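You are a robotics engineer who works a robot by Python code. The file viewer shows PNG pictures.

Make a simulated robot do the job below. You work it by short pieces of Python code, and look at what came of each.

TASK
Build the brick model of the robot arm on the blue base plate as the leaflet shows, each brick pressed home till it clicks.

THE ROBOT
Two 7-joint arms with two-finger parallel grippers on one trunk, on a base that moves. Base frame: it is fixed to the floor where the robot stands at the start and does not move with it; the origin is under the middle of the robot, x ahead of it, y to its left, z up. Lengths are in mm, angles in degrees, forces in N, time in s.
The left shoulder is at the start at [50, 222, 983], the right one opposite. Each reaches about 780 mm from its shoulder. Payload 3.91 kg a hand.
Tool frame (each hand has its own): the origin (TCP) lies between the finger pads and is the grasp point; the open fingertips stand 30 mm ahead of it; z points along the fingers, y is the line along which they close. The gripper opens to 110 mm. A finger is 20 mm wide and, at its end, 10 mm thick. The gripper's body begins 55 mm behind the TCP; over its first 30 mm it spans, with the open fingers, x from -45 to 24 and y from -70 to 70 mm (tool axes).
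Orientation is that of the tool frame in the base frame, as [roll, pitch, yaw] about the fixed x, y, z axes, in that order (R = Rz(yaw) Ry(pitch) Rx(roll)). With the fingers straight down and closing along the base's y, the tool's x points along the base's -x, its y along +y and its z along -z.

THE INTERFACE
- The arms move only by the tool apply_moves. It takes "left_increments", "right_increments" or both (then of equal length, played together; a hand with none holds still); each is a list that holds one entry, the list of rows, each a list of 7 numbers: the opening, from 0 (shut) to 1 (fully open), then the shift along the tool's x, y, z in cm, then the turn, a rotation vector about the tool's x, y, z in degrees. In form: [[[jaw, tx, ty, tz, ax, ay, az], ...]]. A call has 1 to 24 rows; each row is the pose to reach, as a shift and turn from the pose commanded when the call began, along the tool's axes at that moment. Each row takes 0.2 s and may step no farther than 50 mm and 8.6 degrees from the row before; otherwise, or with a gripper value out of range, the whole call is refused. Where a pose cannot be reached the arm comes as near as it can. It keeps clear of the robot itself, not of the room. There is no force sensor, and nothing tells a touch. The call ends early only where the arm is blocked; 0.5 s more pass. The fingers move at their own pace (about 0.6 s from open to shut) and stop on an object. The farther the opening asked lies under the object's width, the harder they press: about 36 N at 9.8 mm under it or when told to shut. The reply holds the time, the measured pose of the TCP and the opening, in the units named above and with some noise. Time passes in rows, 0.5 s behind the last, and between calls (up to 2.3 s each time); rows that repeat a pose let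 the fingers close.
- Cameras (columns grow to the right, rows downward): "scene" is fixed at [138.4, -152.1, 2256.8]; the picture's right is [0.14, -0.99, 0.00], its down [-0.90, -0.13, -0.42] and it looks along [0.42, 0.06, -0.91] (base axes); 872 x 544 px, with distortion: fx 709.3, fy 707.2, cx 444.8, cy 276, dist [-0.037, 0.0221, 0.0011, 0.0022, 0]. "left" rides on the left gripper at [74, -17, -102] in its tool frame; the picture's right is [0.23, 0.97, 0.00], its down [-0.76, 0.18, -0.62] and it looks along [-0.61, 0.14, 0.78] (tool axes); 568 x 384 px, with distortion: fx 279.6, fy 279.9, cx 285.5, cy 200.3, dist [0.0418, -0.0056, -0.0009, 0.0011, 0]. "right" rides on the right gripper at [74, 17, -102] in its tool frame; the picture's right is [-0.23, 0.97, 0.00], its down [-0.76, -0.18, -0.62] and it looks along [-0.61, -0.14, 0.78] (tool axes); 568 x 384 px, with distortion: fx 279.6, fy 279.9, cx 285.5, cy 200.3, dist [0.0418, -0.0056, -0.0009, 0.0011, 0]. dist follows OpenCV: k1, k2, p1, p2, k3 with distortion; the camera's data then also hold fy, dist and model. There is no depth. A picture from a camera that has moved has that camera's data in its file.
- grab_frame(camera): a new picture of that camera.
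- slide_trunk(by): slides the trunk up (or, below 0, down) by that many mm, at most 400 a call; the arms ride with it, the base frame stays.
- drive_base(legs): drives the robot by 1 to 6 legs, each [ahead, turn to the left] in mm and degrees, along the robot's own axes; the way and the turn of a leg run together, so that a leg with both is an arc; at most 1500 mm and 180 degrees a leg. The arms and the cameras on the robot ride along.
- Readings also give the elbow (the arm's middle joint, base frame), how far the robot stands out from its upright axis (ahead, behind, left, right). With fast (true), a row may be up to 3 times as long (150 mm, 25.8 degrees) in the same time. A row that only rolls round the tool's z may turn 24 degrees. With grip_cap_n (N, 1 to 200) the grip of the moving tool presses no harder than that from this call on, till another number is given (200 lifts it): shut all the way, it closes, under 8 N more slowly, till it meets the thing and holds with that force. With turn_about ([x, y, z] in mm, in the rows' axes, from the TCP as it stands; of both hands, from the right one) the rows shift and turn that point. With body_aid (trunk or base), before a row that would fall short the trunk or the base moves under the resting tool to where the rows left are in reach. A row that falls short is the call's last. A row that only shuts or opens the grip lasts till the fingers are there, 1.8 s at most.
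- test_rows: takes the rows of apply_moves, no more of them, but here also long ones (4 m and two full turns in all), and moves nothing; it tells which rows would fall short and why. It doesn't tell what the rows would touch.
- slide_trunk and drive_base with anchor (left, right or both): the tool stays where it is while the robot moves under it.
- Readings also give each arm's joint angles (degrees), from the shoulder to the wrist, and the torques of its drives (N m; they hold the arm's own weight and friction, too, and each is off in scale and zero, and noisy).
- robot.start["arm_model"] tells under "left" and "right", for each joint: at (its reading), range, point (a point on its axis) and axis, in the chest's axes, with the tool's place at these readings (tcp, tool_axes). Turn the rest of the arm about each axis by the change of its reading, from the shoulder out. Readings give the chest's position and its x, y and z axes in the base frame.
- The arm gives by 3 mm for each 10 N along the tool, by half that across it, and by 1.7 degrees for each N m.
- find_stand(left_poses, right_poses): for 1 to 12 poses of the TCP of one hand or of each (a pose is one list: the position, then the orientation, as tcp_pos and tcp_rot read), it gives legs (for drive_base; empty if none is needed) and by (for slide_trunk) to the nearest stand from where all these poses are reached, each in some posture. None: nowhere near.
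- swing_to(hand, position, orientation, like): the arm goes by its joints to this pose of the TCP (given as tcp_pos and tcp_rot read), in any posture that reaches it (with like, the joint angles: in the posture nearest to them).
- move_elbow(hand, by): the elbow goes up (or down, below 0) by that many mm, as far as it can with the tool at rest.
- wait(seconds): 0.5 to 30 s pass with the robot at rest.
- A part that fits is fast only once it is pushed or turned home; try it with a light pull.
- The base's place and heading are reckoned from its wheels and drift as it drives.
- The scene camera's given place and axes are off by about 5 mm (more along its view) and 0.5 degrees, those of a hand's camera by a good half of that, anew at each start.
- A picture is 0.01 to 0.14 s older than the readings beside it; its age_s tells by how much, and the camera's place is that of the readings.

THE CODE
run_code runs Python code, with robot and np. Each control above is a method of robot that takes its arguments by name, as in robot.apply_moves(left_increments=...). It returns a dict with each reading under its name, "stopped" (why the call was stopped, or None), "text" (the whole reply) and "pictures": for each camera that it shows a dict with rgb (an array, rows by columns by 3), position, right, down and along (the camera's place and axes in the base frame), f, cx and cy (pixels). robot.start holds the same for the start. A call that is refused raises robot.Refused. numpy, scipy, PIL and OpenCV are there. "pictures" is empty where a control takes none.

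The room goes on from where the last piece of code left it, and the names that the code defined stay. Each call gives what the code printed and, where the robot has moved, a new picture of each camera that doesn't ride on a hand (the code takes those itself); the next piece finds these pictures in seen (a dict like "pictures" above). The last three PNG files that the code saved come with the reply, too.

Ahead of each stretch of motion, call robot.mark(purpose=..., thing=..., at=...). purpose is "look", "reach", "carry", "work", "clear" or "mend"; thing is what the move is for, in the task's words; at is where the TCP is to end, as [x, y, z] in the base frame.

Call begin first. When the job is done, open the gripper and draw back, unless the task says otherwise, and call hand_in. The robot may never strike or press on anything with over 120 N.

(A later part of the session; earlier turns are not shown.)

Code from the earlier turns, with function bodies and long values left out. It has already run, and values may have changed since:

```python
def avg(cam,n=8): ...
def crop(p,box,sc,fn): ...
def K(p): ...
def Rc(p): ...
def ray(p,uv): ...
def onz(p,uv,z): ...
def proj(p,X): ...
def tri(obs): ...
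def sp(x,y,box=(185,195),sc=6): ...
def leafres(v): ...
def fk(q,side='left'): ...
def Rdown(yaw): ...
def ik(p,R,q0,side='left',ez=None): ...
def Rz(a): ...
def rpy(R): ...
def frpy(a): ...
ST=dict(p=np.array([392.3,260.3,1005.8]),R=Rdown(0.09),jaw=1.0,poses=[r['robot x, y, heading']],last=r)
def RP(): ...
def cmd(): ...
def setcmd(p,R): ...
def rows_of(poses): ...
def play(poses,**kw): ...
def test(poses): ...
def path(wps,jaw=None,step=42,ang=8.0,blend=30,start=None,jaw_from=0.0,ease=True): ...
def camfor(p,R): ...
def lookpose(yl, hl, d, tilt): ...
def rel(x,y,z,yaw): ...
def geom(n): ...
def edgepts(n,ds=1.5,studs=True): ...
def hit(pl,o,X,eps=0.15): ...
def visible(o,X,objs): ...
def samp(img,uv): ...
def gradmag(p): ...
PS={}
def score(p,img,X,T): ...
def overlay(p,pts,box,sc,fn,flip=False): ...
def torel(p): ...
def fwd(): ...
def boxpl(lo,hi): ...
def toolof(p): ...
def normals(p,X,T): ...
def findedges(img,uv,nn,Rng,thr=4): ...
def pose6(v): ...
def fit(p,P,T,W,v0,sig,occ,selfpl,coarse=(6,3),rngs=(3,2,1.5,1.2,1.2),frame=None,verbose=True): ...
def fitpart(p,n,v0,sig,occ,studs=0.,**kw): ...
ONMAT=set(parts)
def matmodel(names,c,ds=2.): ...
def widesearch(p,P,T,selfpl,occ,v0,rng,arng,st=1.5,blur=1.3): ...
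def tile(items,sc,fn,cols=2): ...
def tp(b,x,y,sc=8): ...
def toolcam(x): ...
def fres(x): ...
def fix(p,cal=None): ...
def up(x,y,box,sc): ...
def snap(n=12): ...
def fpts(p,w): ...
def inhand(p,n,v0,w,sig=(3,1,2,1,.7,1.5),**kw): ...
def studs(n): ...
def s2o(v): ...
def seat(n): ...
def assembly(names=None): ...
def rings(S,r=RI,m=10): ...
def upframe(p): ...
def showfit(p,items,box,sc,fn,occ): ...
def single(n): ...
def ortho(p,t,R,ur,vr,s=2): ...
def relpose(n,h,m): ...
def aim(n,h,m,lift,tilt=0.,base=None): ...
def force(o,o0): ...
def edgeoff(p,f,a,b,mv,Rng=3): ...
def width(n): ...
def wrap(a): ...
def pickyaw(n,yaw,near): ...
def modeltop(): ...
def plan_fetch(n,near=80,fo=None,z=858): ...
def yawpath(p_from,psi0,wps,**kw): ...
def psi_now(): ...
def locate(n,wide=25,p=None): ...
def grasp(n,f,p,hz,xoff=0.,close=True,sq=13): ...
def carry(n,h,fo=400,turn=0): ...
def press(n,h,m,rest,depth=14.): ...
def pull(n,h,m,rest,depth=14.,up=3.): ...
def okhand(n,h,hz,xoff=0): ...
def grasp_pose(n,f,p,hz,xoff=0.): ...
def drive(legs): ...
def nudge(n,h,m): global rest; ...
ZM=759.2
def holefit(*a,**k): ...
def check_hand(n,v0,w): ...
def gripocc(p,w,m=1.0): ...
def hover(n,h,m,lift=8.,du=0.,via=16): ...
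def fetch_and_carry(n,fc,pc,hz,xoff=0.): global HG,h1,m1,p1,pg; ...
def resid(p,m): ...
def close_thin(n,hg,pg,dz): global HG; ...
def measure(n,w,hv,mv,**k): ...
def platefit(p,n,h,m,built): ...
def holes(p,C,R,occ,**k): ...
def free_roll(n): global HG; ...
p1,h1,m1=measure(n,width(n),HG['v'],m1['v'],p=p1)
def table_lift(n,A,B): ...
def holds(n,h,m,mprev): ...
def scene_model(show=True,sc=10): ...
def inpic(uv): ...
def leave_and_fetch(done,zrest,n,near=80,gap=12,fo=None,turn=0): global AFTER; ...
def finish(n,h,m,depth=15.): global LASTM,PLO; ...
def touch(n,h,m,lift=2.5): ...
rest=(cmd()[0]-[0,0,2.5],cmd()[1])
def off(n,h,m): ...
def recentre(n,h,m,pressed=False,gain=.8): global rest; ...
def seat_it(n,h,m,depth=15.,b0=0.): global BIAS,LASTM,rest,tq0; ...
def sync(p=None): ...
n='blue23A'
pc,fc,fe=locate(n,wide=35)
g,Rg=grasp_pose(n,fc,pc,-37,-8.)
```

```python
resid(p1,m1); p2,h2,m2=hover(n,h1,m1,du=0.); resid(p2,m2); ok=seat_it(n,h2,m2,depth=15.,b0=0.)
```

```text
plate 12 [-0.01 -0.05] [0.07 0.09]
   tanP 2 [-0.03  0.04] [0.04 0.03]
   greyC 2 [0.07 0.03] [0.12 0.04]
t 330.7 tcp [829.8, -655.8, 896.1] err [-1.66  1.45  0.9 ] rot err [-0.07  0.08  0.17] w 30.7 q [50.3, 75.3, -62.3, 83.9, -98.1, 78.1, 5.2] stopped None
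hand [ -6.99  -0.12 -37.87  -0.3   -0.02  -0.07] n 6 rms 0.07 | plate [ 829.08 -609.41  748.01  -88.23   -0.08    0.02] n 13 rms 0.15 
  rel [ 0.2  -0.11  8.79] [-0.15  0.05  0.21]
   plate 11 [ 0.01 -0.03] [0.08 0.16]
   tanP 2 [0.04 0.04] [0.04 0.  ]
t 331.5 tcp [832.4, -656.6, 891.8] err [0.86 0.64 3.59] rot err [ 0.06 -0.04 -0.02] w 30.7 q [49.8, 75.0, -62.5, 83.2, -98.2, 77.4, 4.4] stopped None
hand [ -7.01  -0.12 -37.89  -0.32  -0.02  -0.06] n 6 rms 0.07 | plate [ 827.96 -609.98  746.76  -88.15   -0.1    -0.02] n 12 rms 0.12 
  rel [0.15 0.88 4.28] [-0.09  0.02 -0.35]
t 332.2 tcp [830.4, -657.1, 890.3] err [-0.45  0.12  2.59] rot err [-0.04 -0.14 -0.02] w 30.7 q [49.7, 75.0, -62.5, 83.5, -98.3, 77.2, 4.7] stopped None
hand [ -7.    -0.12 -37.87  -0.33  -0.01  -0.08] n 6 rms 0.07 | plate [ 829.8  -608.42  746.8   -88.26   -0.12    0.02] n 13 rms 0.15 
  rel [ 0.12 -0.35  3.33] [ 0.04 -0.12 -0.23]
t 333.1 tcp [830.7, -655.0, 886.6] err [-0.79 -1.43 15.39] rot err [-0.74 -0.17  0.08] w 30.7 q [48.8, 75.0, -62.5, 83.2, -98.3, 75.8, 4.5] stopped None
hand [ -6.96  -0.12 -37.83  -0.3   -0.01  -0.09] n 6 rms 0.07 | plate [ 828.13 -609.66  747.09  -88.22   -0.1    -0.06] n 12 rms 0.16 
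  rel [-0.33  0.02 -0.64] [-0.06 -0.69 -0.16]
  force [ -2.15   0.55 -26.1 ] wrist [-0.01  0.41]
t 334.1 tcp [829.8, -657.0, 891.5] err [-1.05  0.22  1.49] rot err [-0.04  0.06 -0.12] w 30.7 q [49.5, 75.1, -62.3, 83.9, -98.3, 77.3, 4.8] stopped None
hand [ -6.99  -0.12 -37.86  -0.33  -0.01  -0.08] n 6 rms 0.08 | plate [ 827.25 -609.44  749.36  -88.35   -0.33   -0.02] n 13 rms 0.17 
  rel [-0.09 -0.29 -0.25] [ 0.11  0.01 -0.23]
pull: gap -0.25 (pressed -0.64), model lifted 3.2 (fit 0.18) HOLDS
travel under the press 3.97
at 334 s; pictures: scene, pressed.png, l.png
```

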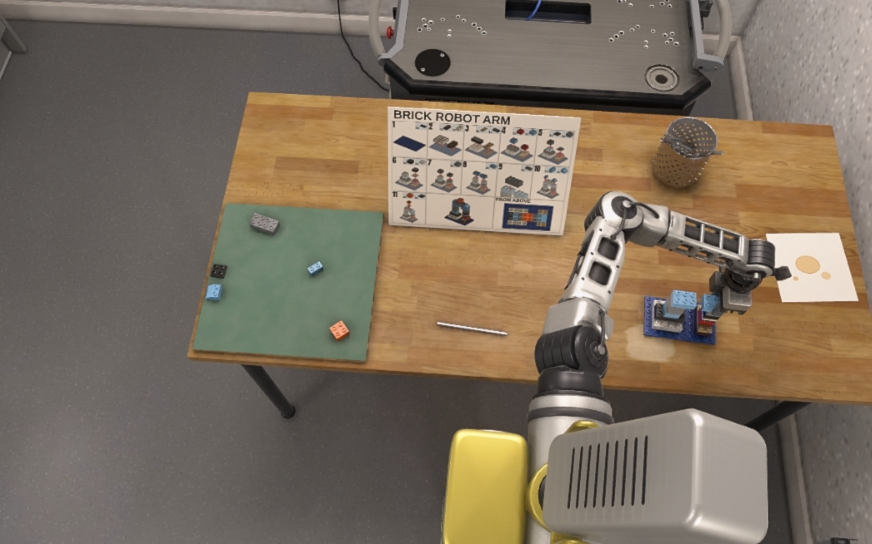

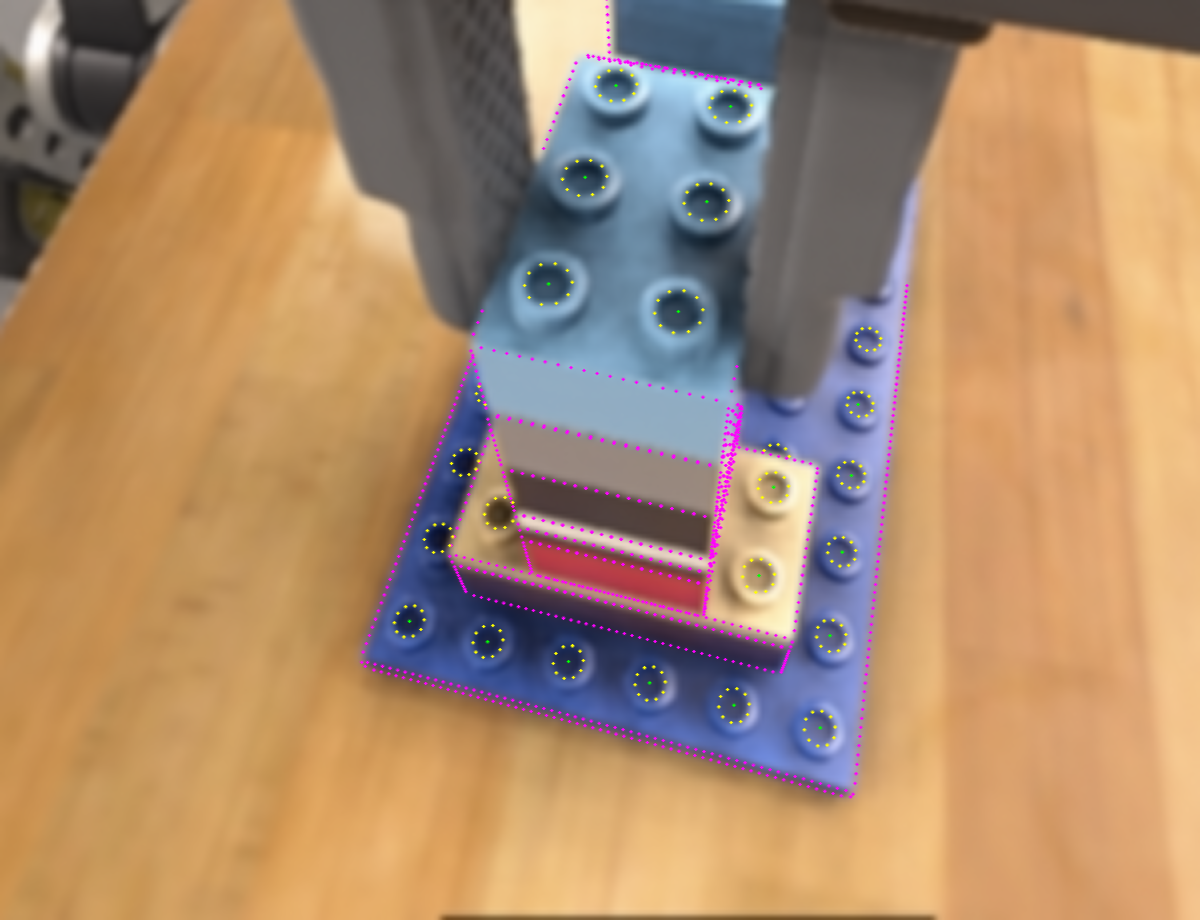

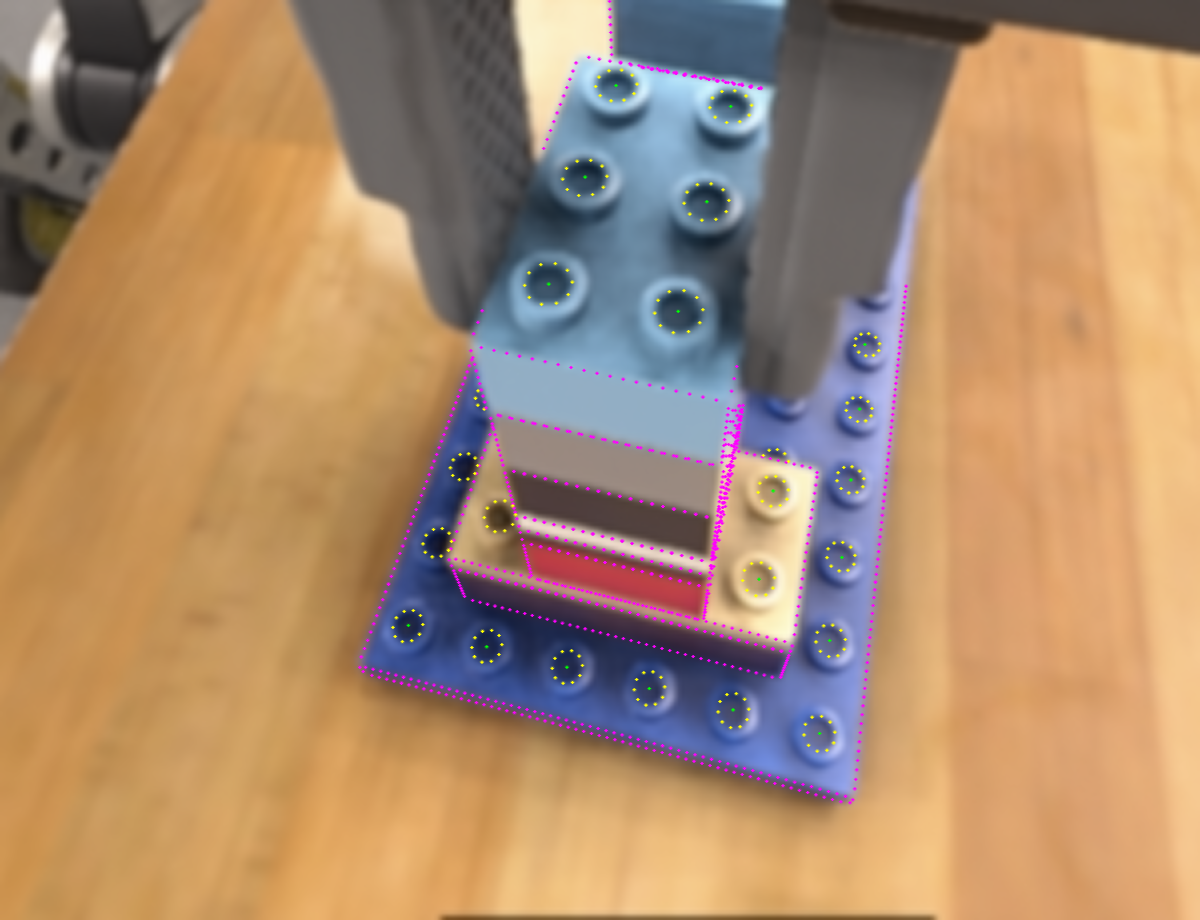

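```python
import os,glob
print(os.getcwd()); print(sorted((os.path.getmtime(f),f) for f in glob.glob('*.png')))
print(plan_fetch('grey24',80), torel(plan_fetch('grey24',80)[2]))
print({k:PS[k] for k in ONMAT})
```

```text
/workdir/runs/start0
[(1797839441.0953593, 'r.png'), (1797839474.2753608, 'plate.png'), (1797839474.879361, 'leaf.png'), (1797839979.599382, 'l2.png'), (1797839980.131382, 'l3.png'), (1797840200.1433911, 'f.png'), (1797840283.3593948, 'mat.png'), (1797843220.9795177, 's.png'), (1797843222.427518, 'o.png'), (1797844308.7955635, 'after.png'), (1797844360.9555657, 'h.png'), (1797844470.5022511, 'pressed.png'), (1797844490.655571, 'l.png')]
(array([901.06, 377.6 , 858.  ]), np.float64(-747.7232624030376), array([ 954.52, -368.21,  858.  ]), np.float64(80.13863117914559)) [130.   634.81 858.  ]
{'grey24': array([ 909.65,  400.16, -101.66]), 'orange': array([664.43, 163.39, -47.74]), 'slope': array([717.56, 475.23,  93.32]), 'blue12': array([809.01, 251.06, -48.89]), 'blue23A': array([786.05, 325.58, -85.  ]), 'blackP': array([772.8 , 478.51, -90.71])}
at 334 s; pictures: none, as the robot has not moved
```

View /workdir/runs/start0/l2.png

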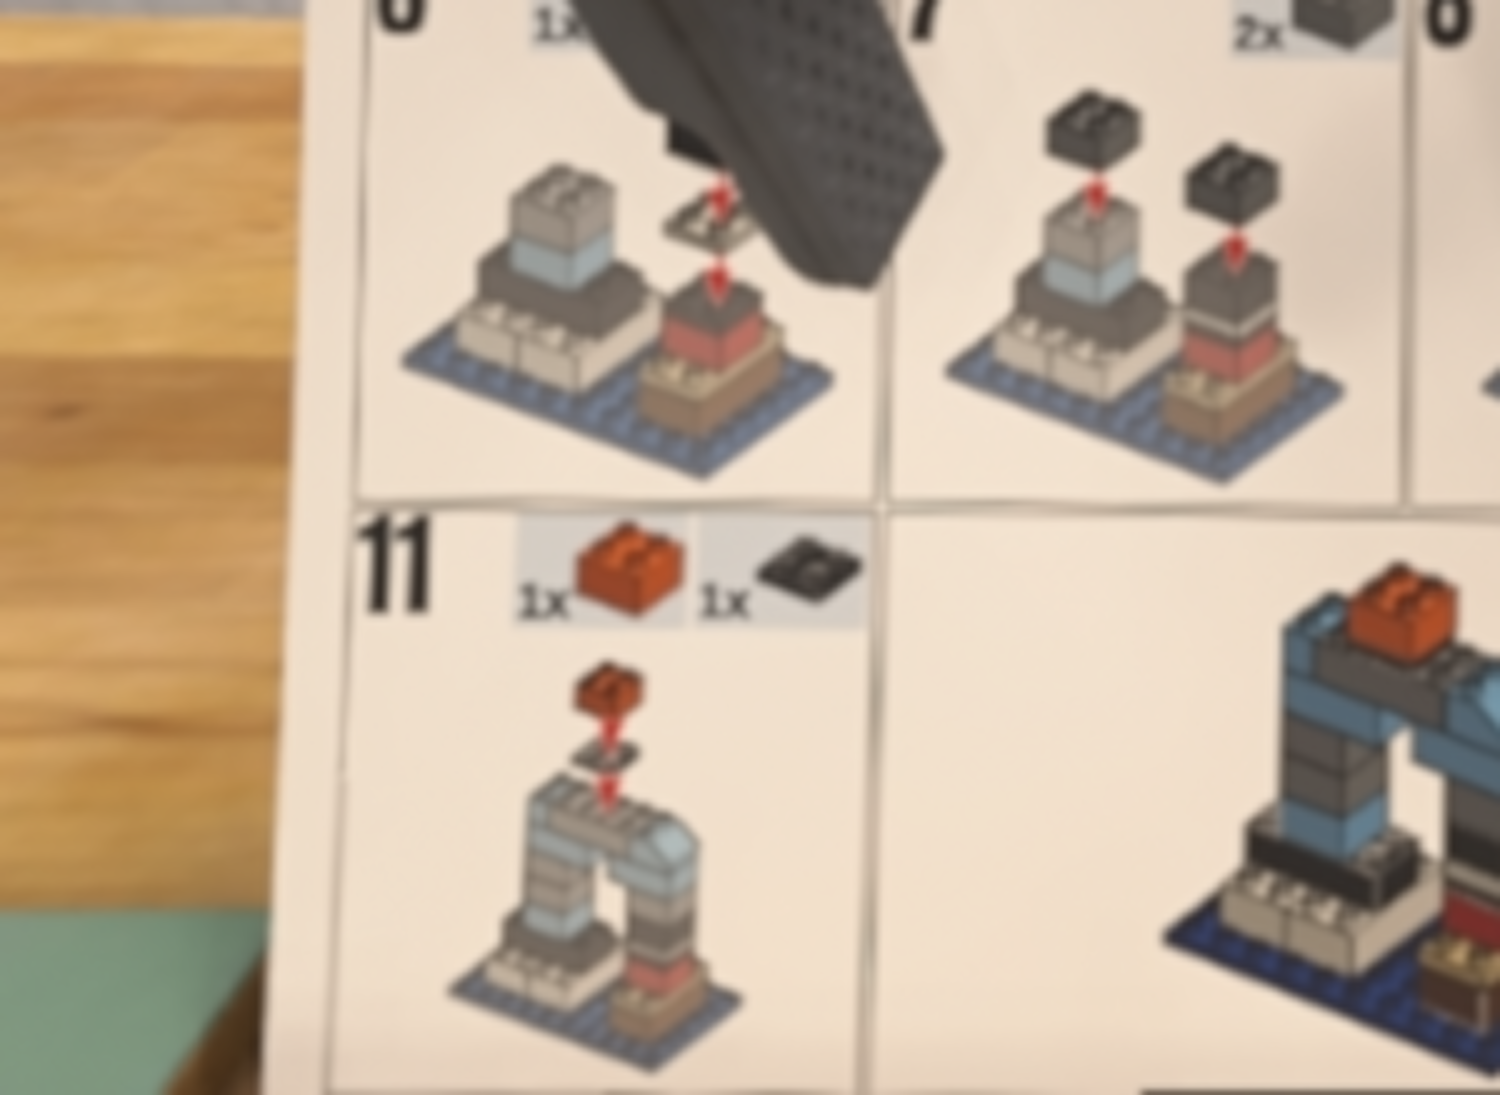

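View /workdir/runs/start0/l3.png

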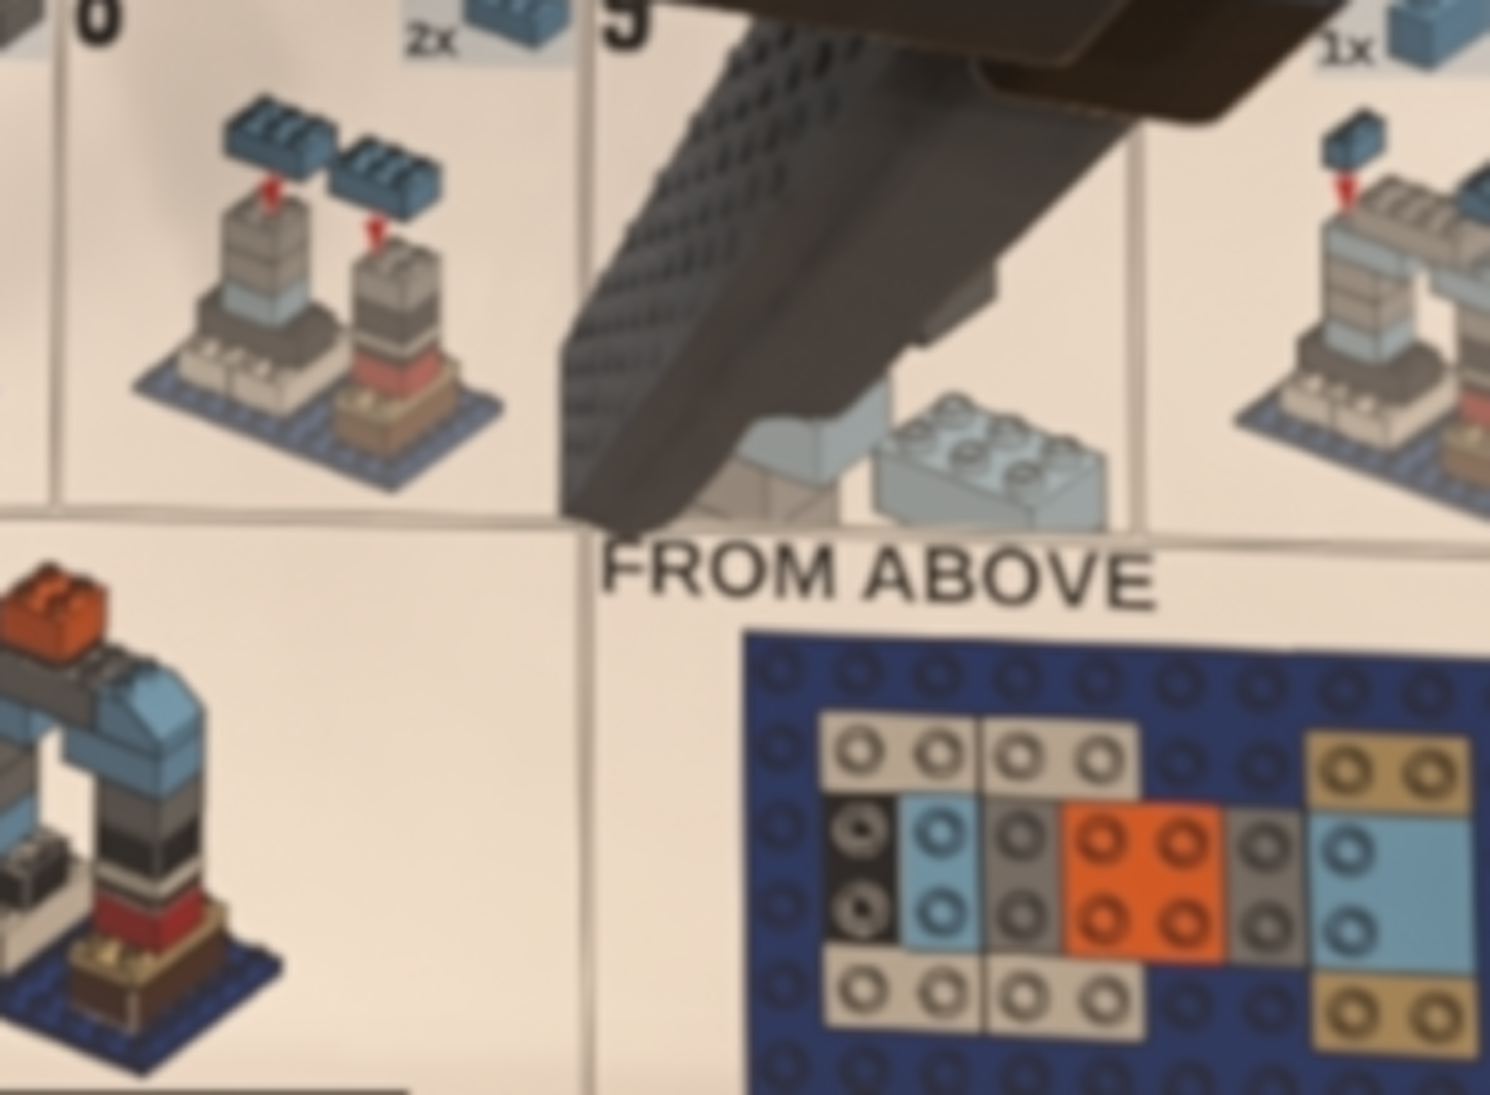

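```python
leave_and_fetch('blue23A',rest[0][2],'grey24',near=80,gap=12,fo=170); n='grey24'; pc,fc,fe=locate(n,wide=35)
```

```text
fetch grey24 drive -788 rel [170.   634.81 858.  ] psi 80.1 rows 10
t 335.7 tcp [830.9, -656.1, 913.0] err [0.06 1.13 0.79] rot err [-0.14  0.05 -0.02] w 53.5 q [51.1, 76.4, -61.0, 85.5, -97.6, 80.3, 5.2] stopped None
released: plate [ 829.43 -609.    746.9   -88.42   -0.15   -0.1 ] 25 0.16 moved [2.18 0.44]
   plate 11 [ 0.   -0.05] [0.12 0.15]
   whiteA 2 [-0.13  0.17] [0.07 0.17]
   whiteB 2 [-0.12  0.33] [0.01 0.17]
   tanP 2 [-0.08  0.08] [0.03 0.08]
   blue23B 2 [0.08 0.04] [0.   0.03]
   blue23A 6 [0.   0.01] [0.04 0.05]
t 338.2 tcp [956.3, -406.9, 858.8] err [-1.08  1.21  0.8 ] rot err [-0.17 -0.38  0.06] w 43.3 q [43.8, 107.4, -94.1, 86.7, -68.2, 43.5, -44.5] stopped None
t 342.5 base [265.1, 510.1, -85.9] tcp [904.9, 388.2, 858.2] [-179.7, 0.1, -99.5] stopped None
shift [2.5 4. ] turn 0.0 | edges [ 903.77  381.69  758.75 -100.27] rms 0.32 n 280
holes [ 903.77  381.99  757.66 -100.32] n 8 rms 0.05 sd [0.04 0.11 0.3  0.1 ]
tool [904.9  388.17 857.78] cmd [904.9  388.19 857.99]
at 343 s; pictures: scene, after.png, l.png
```

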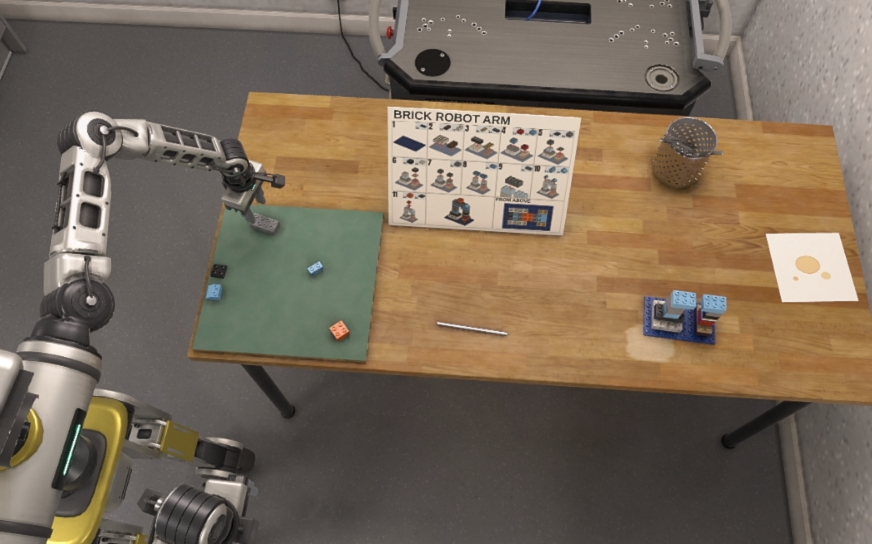

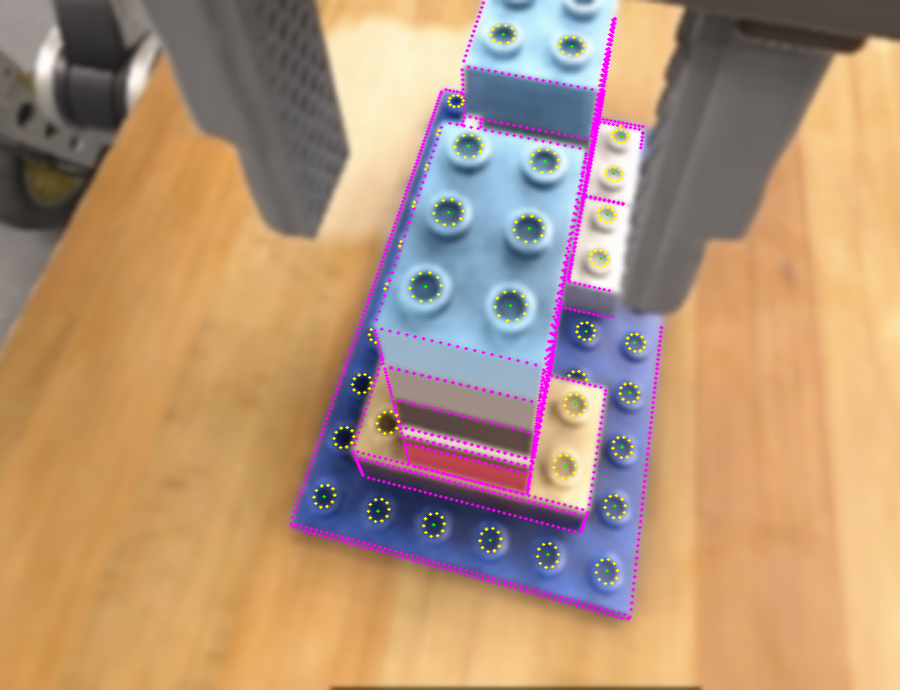

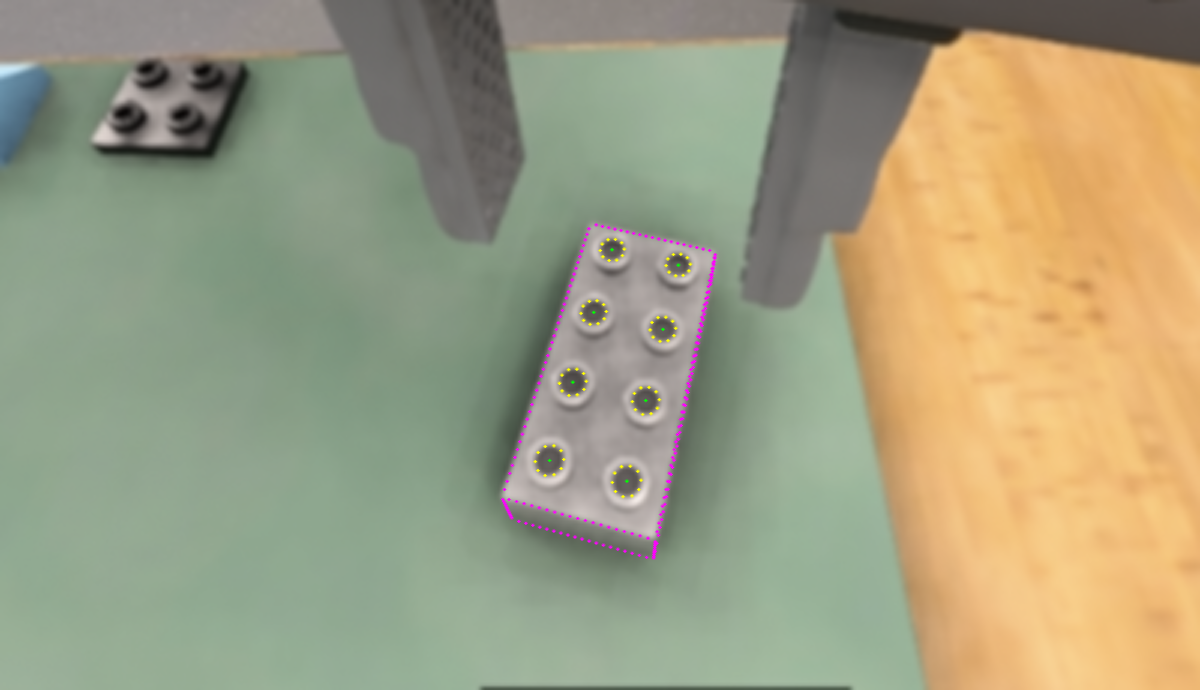

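```python
fetch_and_carry(n,fc,pc,-37.5,xoff=0.)
```

```text
t 344.7 tcp [904.5, 382.9, 797.2] err [0.73 0.9  1.83] rot err [-0.15 -0.28  0.29] w 30.6 q [41.6, 97.5, -99.8, 78.8, -63.9, 35.9, -47.1] stopped None
in hand: edges [  1.02  -0.08 -37.11  -0.11  -0.11   0.12] holes [  1.16  -0.06 -37.48  -0.22  -0.1   -0.02] n 8 rms 0.09 part z 758.8
carry grey24 drive 756 rel [400.   482.91 941.08] rows 9
t 347.0 tcp [774.6, 146.5, 943.6] err [-0.77  0.65  2.52] rot err [-0.4  -0.11 -0.18] w 30.6 q [55.0, 79.5, -62.7, 90.0, -96.1, 82.5, 6.6] stopped None
t 351.2 base [312.2, -252.0, -85.5] tcp [825.6, -611.9, 942.8] [-179.9, -0.3, -88.4] stopped None
hand [  1.11  -0.02 -37.61  -0.29  -0.09  -0.04] n 8 rms 0.10 | plate [ 833.81 -603.23  746.22  -87.89   -0.02   -0.03] n 20 rms 0.13 
  rel [ 9.82 -7.79 36.75] [-0.01 -0.31 -0.84]
at 351 s; pictures: scene, h.png, l.png
```

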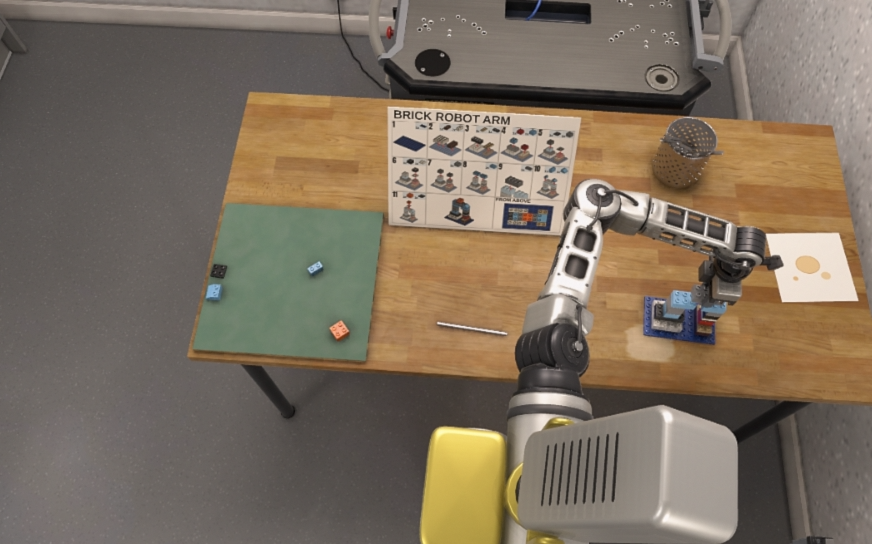

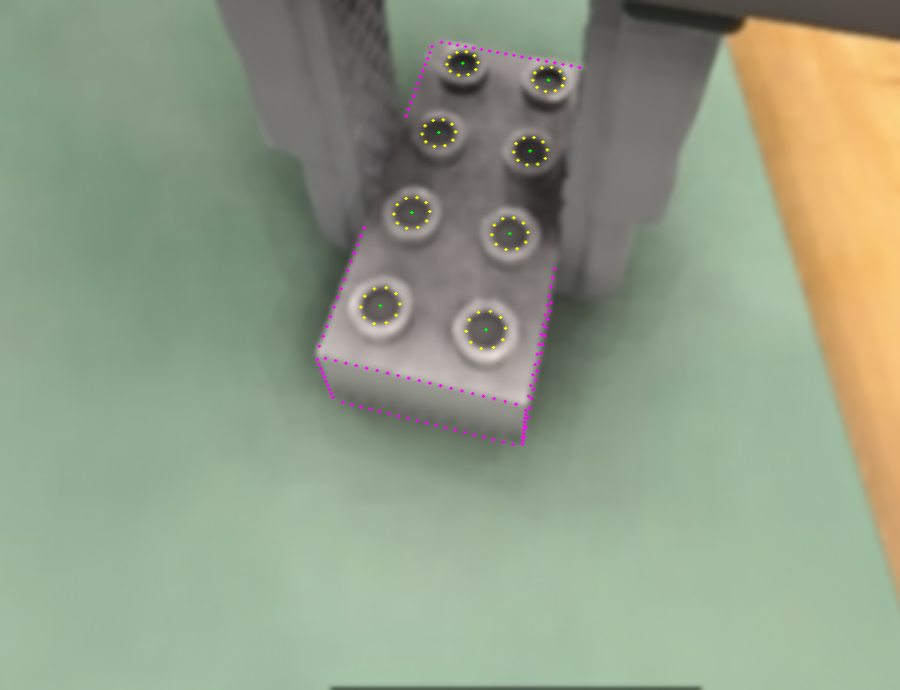

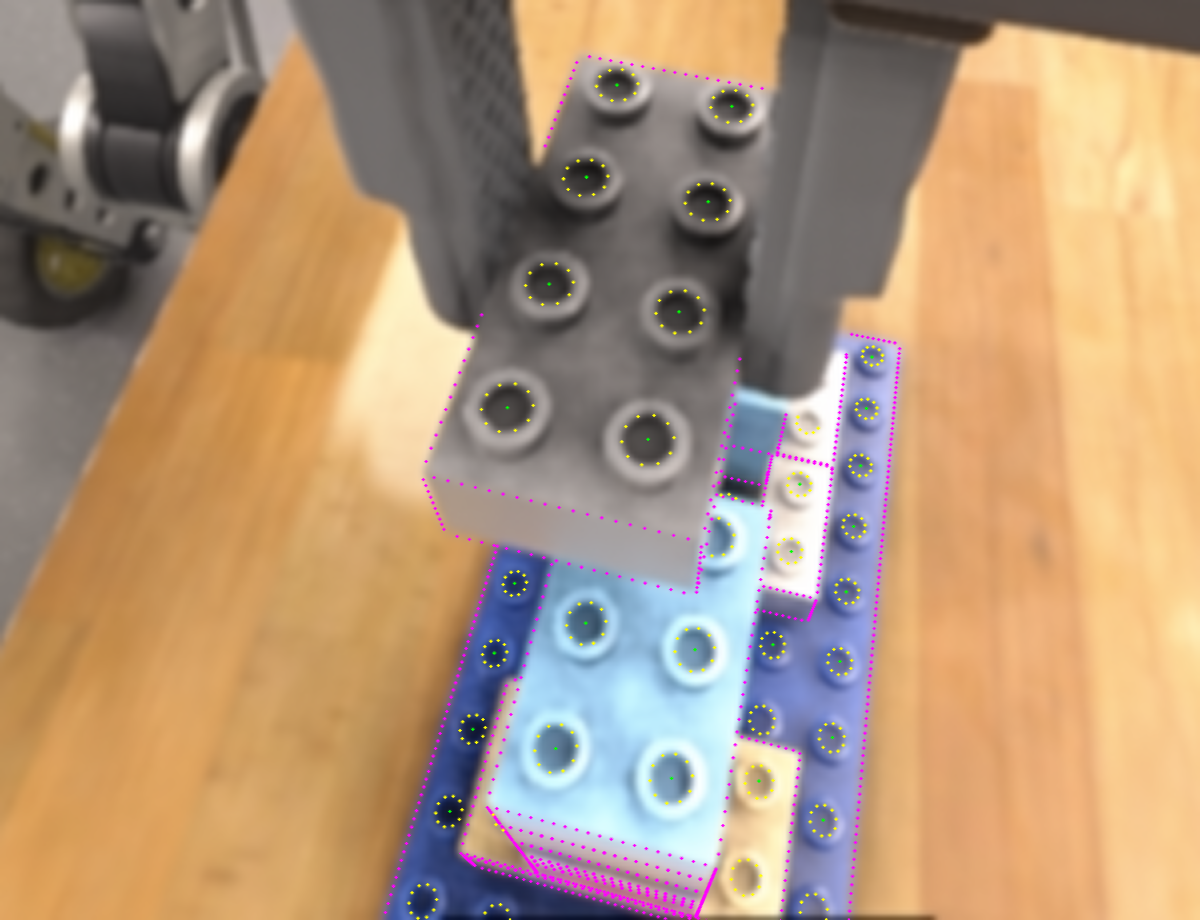

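```python
resid(p1,m1); p2,h2,m2=hover(n,h1,m1,du=0.); resid(p2,m2); ok=seat_it(n,h2,m2,depth=16.,b0=0.)
```

```text
plate 13 [-0.02 -0.01] [0.14 0.11]
   whiteB 2 [-0.01  0.25] [0.06 0.12]
   tanP 1 [-0.14 -0.06] [0. 0.]
   blue23A 4 [-0.    0.02] [0.01 0.05]
t 352.8 tcp [833.1, -602.6, 914.5] err [-0.3  -0.78  0.76] rot err [ 0.1  -0.02 -0.12] w 30.6 q [51.3, 80.4, -64.3, 89.2, -96.0, 77.0, 6.0] stopped None
hand [  1.04  -0.05 -37.68  -0.25  -0.11   0.04] n 8 rms 0.09 | plate [ 832.69 -602.48  746.38  -88.09   -0.12   -0.07] n 15 rms 0.15 
  rel [0.03 0.09 8.  ] [-0.03 -0.17  0.07]
   plate 9 [-0.02 -0.09] [0.21 0.18]
   whiteB 2 [-0.07  0.28] [0.01 0.05]
   tanP 1 [ 0.02 -0.06] [0. 0.]
   blue23A 4 [ 0.01 -0.  ] [0.02 0.03]
t 353.6 tcp [833.2, -602.5, 909.4] err [-0.1  -0.45  1.85] rot err [ 0.02 -0.01 -0.05] w 30.6 q [50.9, 80.1, -64.5, 88.8, -96.1, 76.4, 5.9] stopped None
hand [  1.04  -0.05 -37.69  -0.26  -0.12   0.02] n 8 rms 0.09 | plate [ 833.51 -602.74  746.77  -87.88   -0.1    -0.06] n 16 rms 0.17 
  rel [0.15 0.18 3.9 ] [-0.   -0.26 -0.02]
t 354.5 tcp [833.3, -602.7, 907.3] err [-0.66 -4.49 17.55] rot err [-0.57 -0.23  0.05] w 30.6 q [50.1, 80.0, -64.6, 88.3, -96.4, 75.0, 5.7] stopped None
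hand [  1.06  -0.06 -37.65  -0.27  -0.13   0.13] n 8 rms 0.09 | plate [ 832.05 -603.3   746.54  -87.97   -0.07   -0.04] n 15 rms 0.17 
  rel [0.22 0.2  0.8 ] [ 0.19 -0.66 -0.02]
  force [ -0.79   1.54 -32.77] wrist [-0.04  0.37]
t 355.5 tcp [832.1, -600.6, 908.2] err [-1.2   1.52 -1.35] rot err [-0.08 -0.01 -0.05] w 30.6 q [50.5, 80.3, -64.2, 89.2, -96.2, 76.4, 6.2] stopped None
hand [  1.13  -0.02 -37.53  -0.27  -0.13   0.22] n 8 rms 0.09 | plate [ 831.9  -601.73  749.34  -87.72   -0.11    0.39] n 15 rms 0.16 
  rel [0.28 0.26 0.59] [ 0.07 -0.34 -0.12]
pull: gap 0.59 (pressed 0.80), model lifted 2.7 (fit 0.18) HOLDS
travel under the press 3.10
at 356 s; pictures: scene, pressed.png, l.png
```

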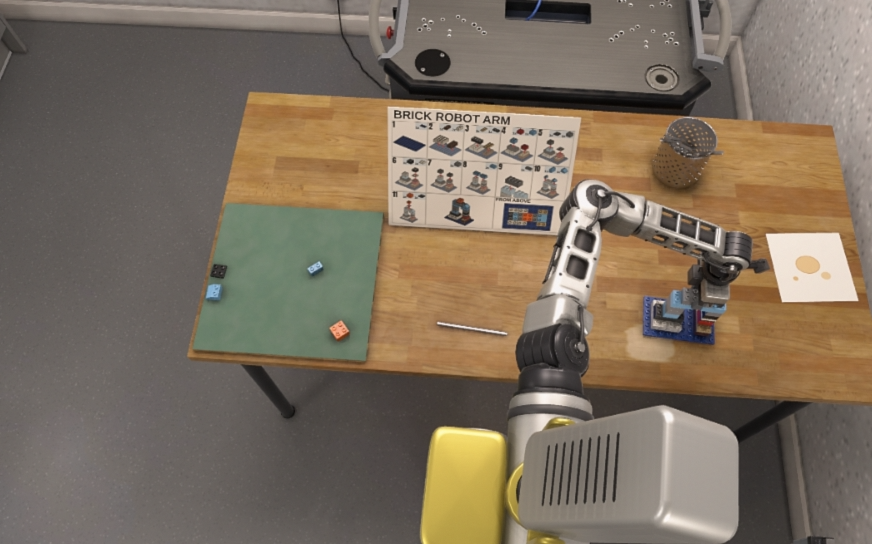

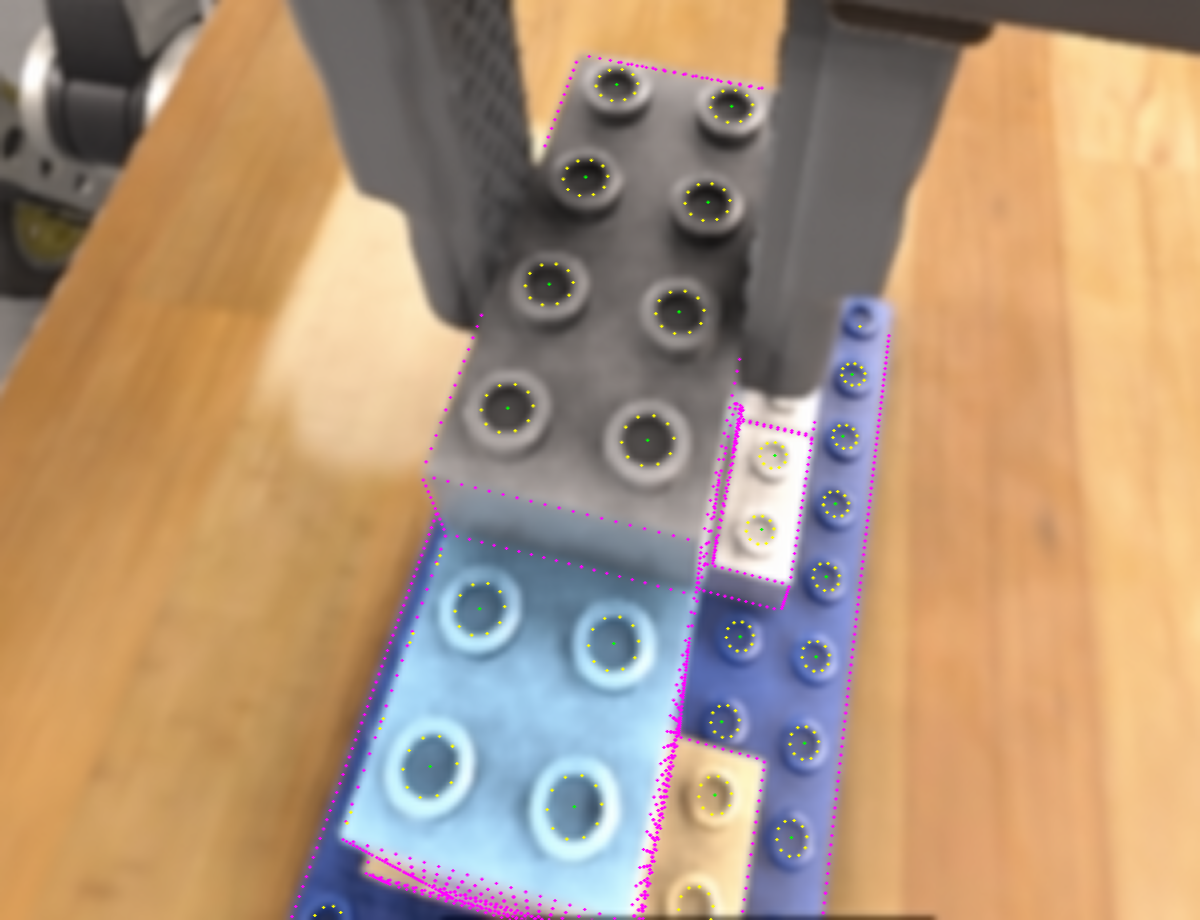

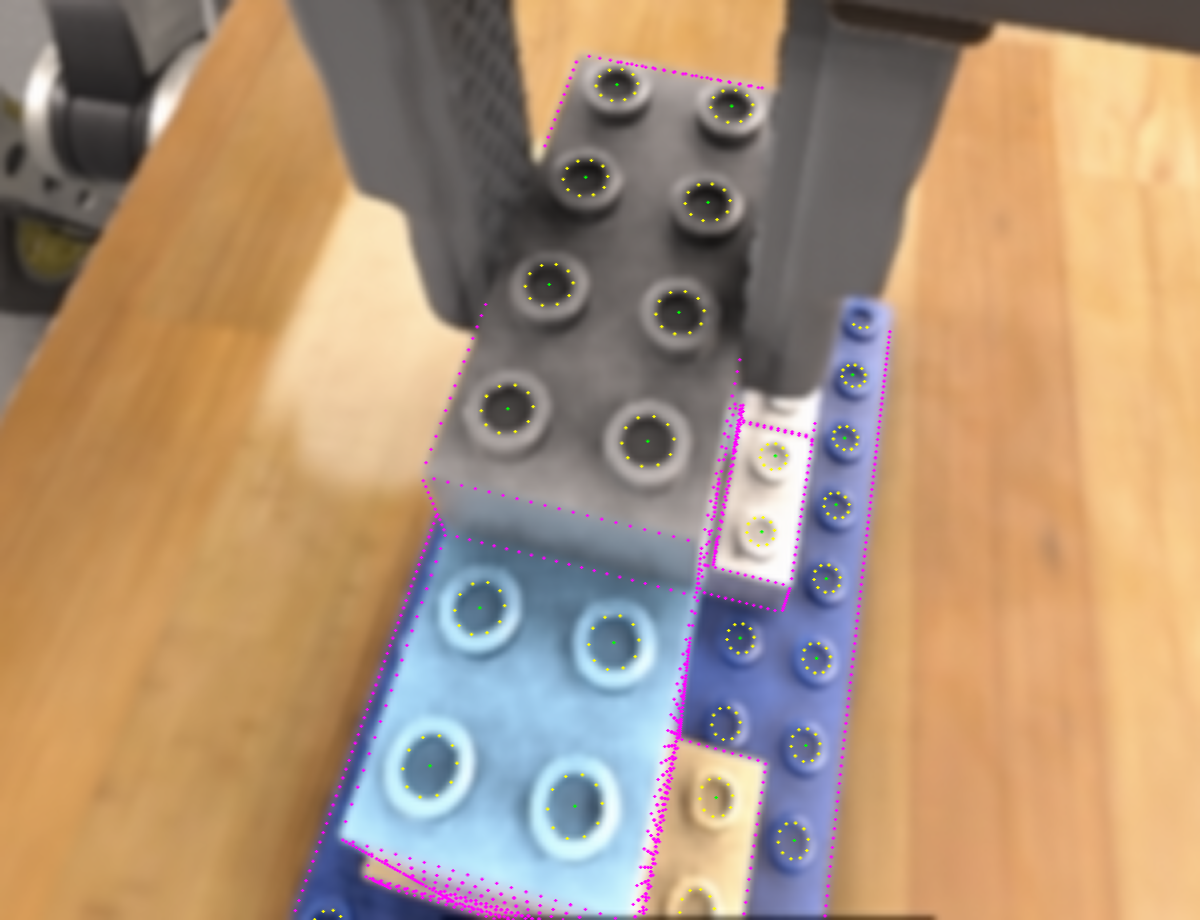

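```python
leave_and_fetch('grey24',rest[0][2]+1.,'blue12',near=80,gap=12,fo=220); n='blue12'; pc,fc,fe=locate(n,wide=35)
```

```text
fetch blue12 drive -662 rel [220.   531.98 858.  ] psi 42.9 rows 10
t 357.2 tcp [833.2, -601.2, 933.8] err [-0.11  0.92  1.05] rot err [-0.18 -0.01 -0.05] w 53.7 q [52.4, 81.4, -62.5, 90.5, -95.5, 79.9, 6.3] stopped None
released: plate [ 830.96 -603.21  746.95  -88.23   -0.1    -0.14] 24 0.18 moved [-0.94 -1.47]
   plate 8 [ 0.03 -0.24] [0.1  0.26]
   whiteA 2 [0.04 0.3 ] [0.04 0.02]
   whiteB 2 [-0.07  0.34] [0.04 0.07]
   tanP 1 [-0.01 -0.02] [0. 0.]
   blue23A 4 [0.01 0.02] [0.03 0.03]
   grey24 8 [-0.01 -0.  ] [0.03 0.04]
t 359.5 tcp [859.0, -430.0, 857.9] err [-0.78 -0.12 -0.1 ] rot err [ 0.08  0.21 -0.21] w 43.6 q [42.6, 105.2, -86.2, 105.5, -88.8, 46.3, -51.4] stopped None
t 363.1 base [267.9, 403.0, -85.9] tcp [814.7, 222.2, 859.3] [-180.0, -0.2, -137.7] stopped None
shift [-0.5 -0.5] turn 2.0 | edges [807.35 229.87 759.01 -44.77] rms 0.44 n 161
holes [807.36 230.02 758.33 -44.57] n 2 rms 0.04 sd [0.22 0.45 1.11 0.53]
tool [814.11 220.49 858.48] cmd [814.4  221.35 858.89]
at 363 s; pictures: scene, after.png, l.png
```

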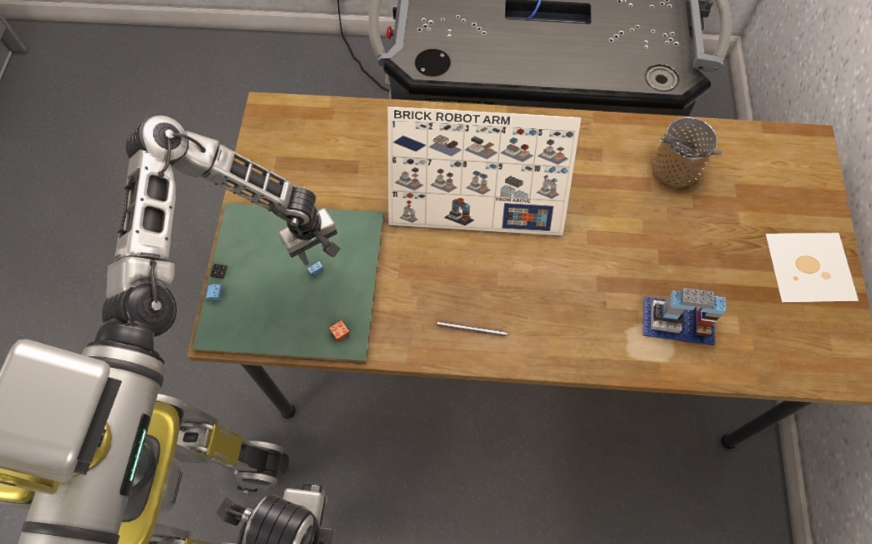

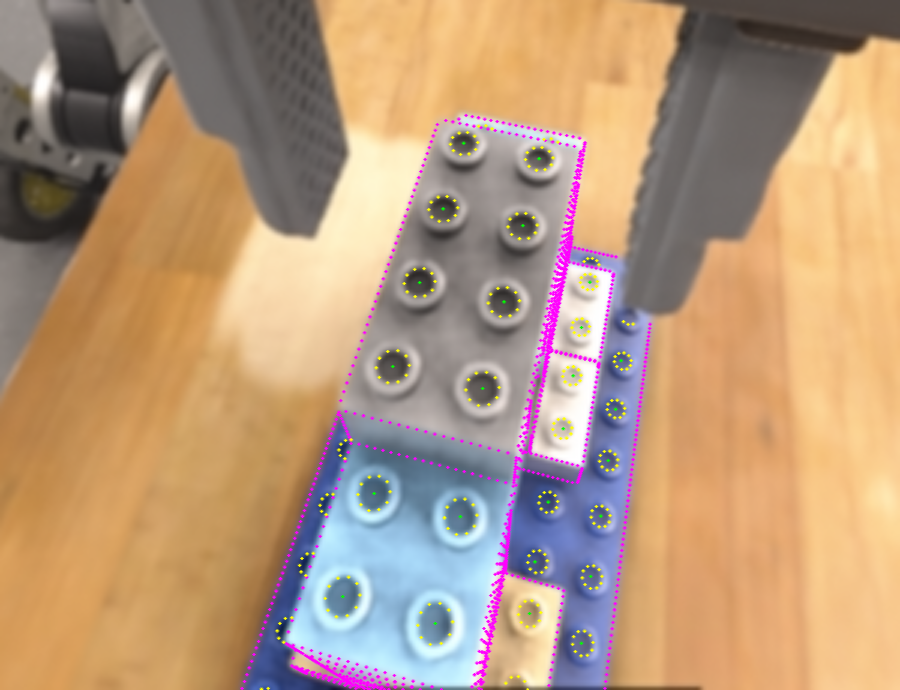

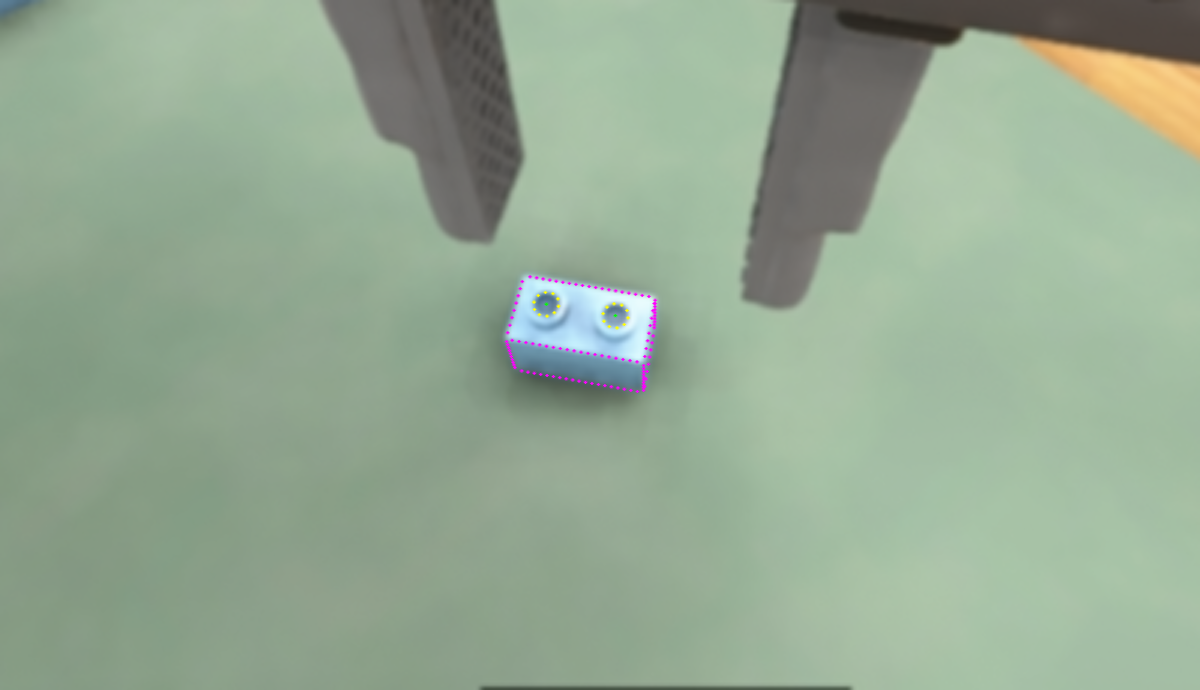

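```python
pg,HG=grasp(n,fc,pc,-37,3.5); print(okhand(n,HG,-37,3.5), pg['tool'][0][2]-ZM)
```

```text
t 364.7 tcp [810.5, 233.3, 796.6] err [ 0.39 -0.07  0.86] rot err [-0.    0.14 -0.01] w 31.1 q [38.1, 97.8, -91.8, 99.6, -92.3, 36.3, -45.6] stopped None
in hand: edges [  3.02  -0.2  -36.42  90.28   0.05   0.03] holes [  3.11  -0.28 -36.49  89.47   0.     0.04] n 2 rms 0.03 part z 759.1
True 36.356494258270345
at 365 s; pictures: scene, h.png
```

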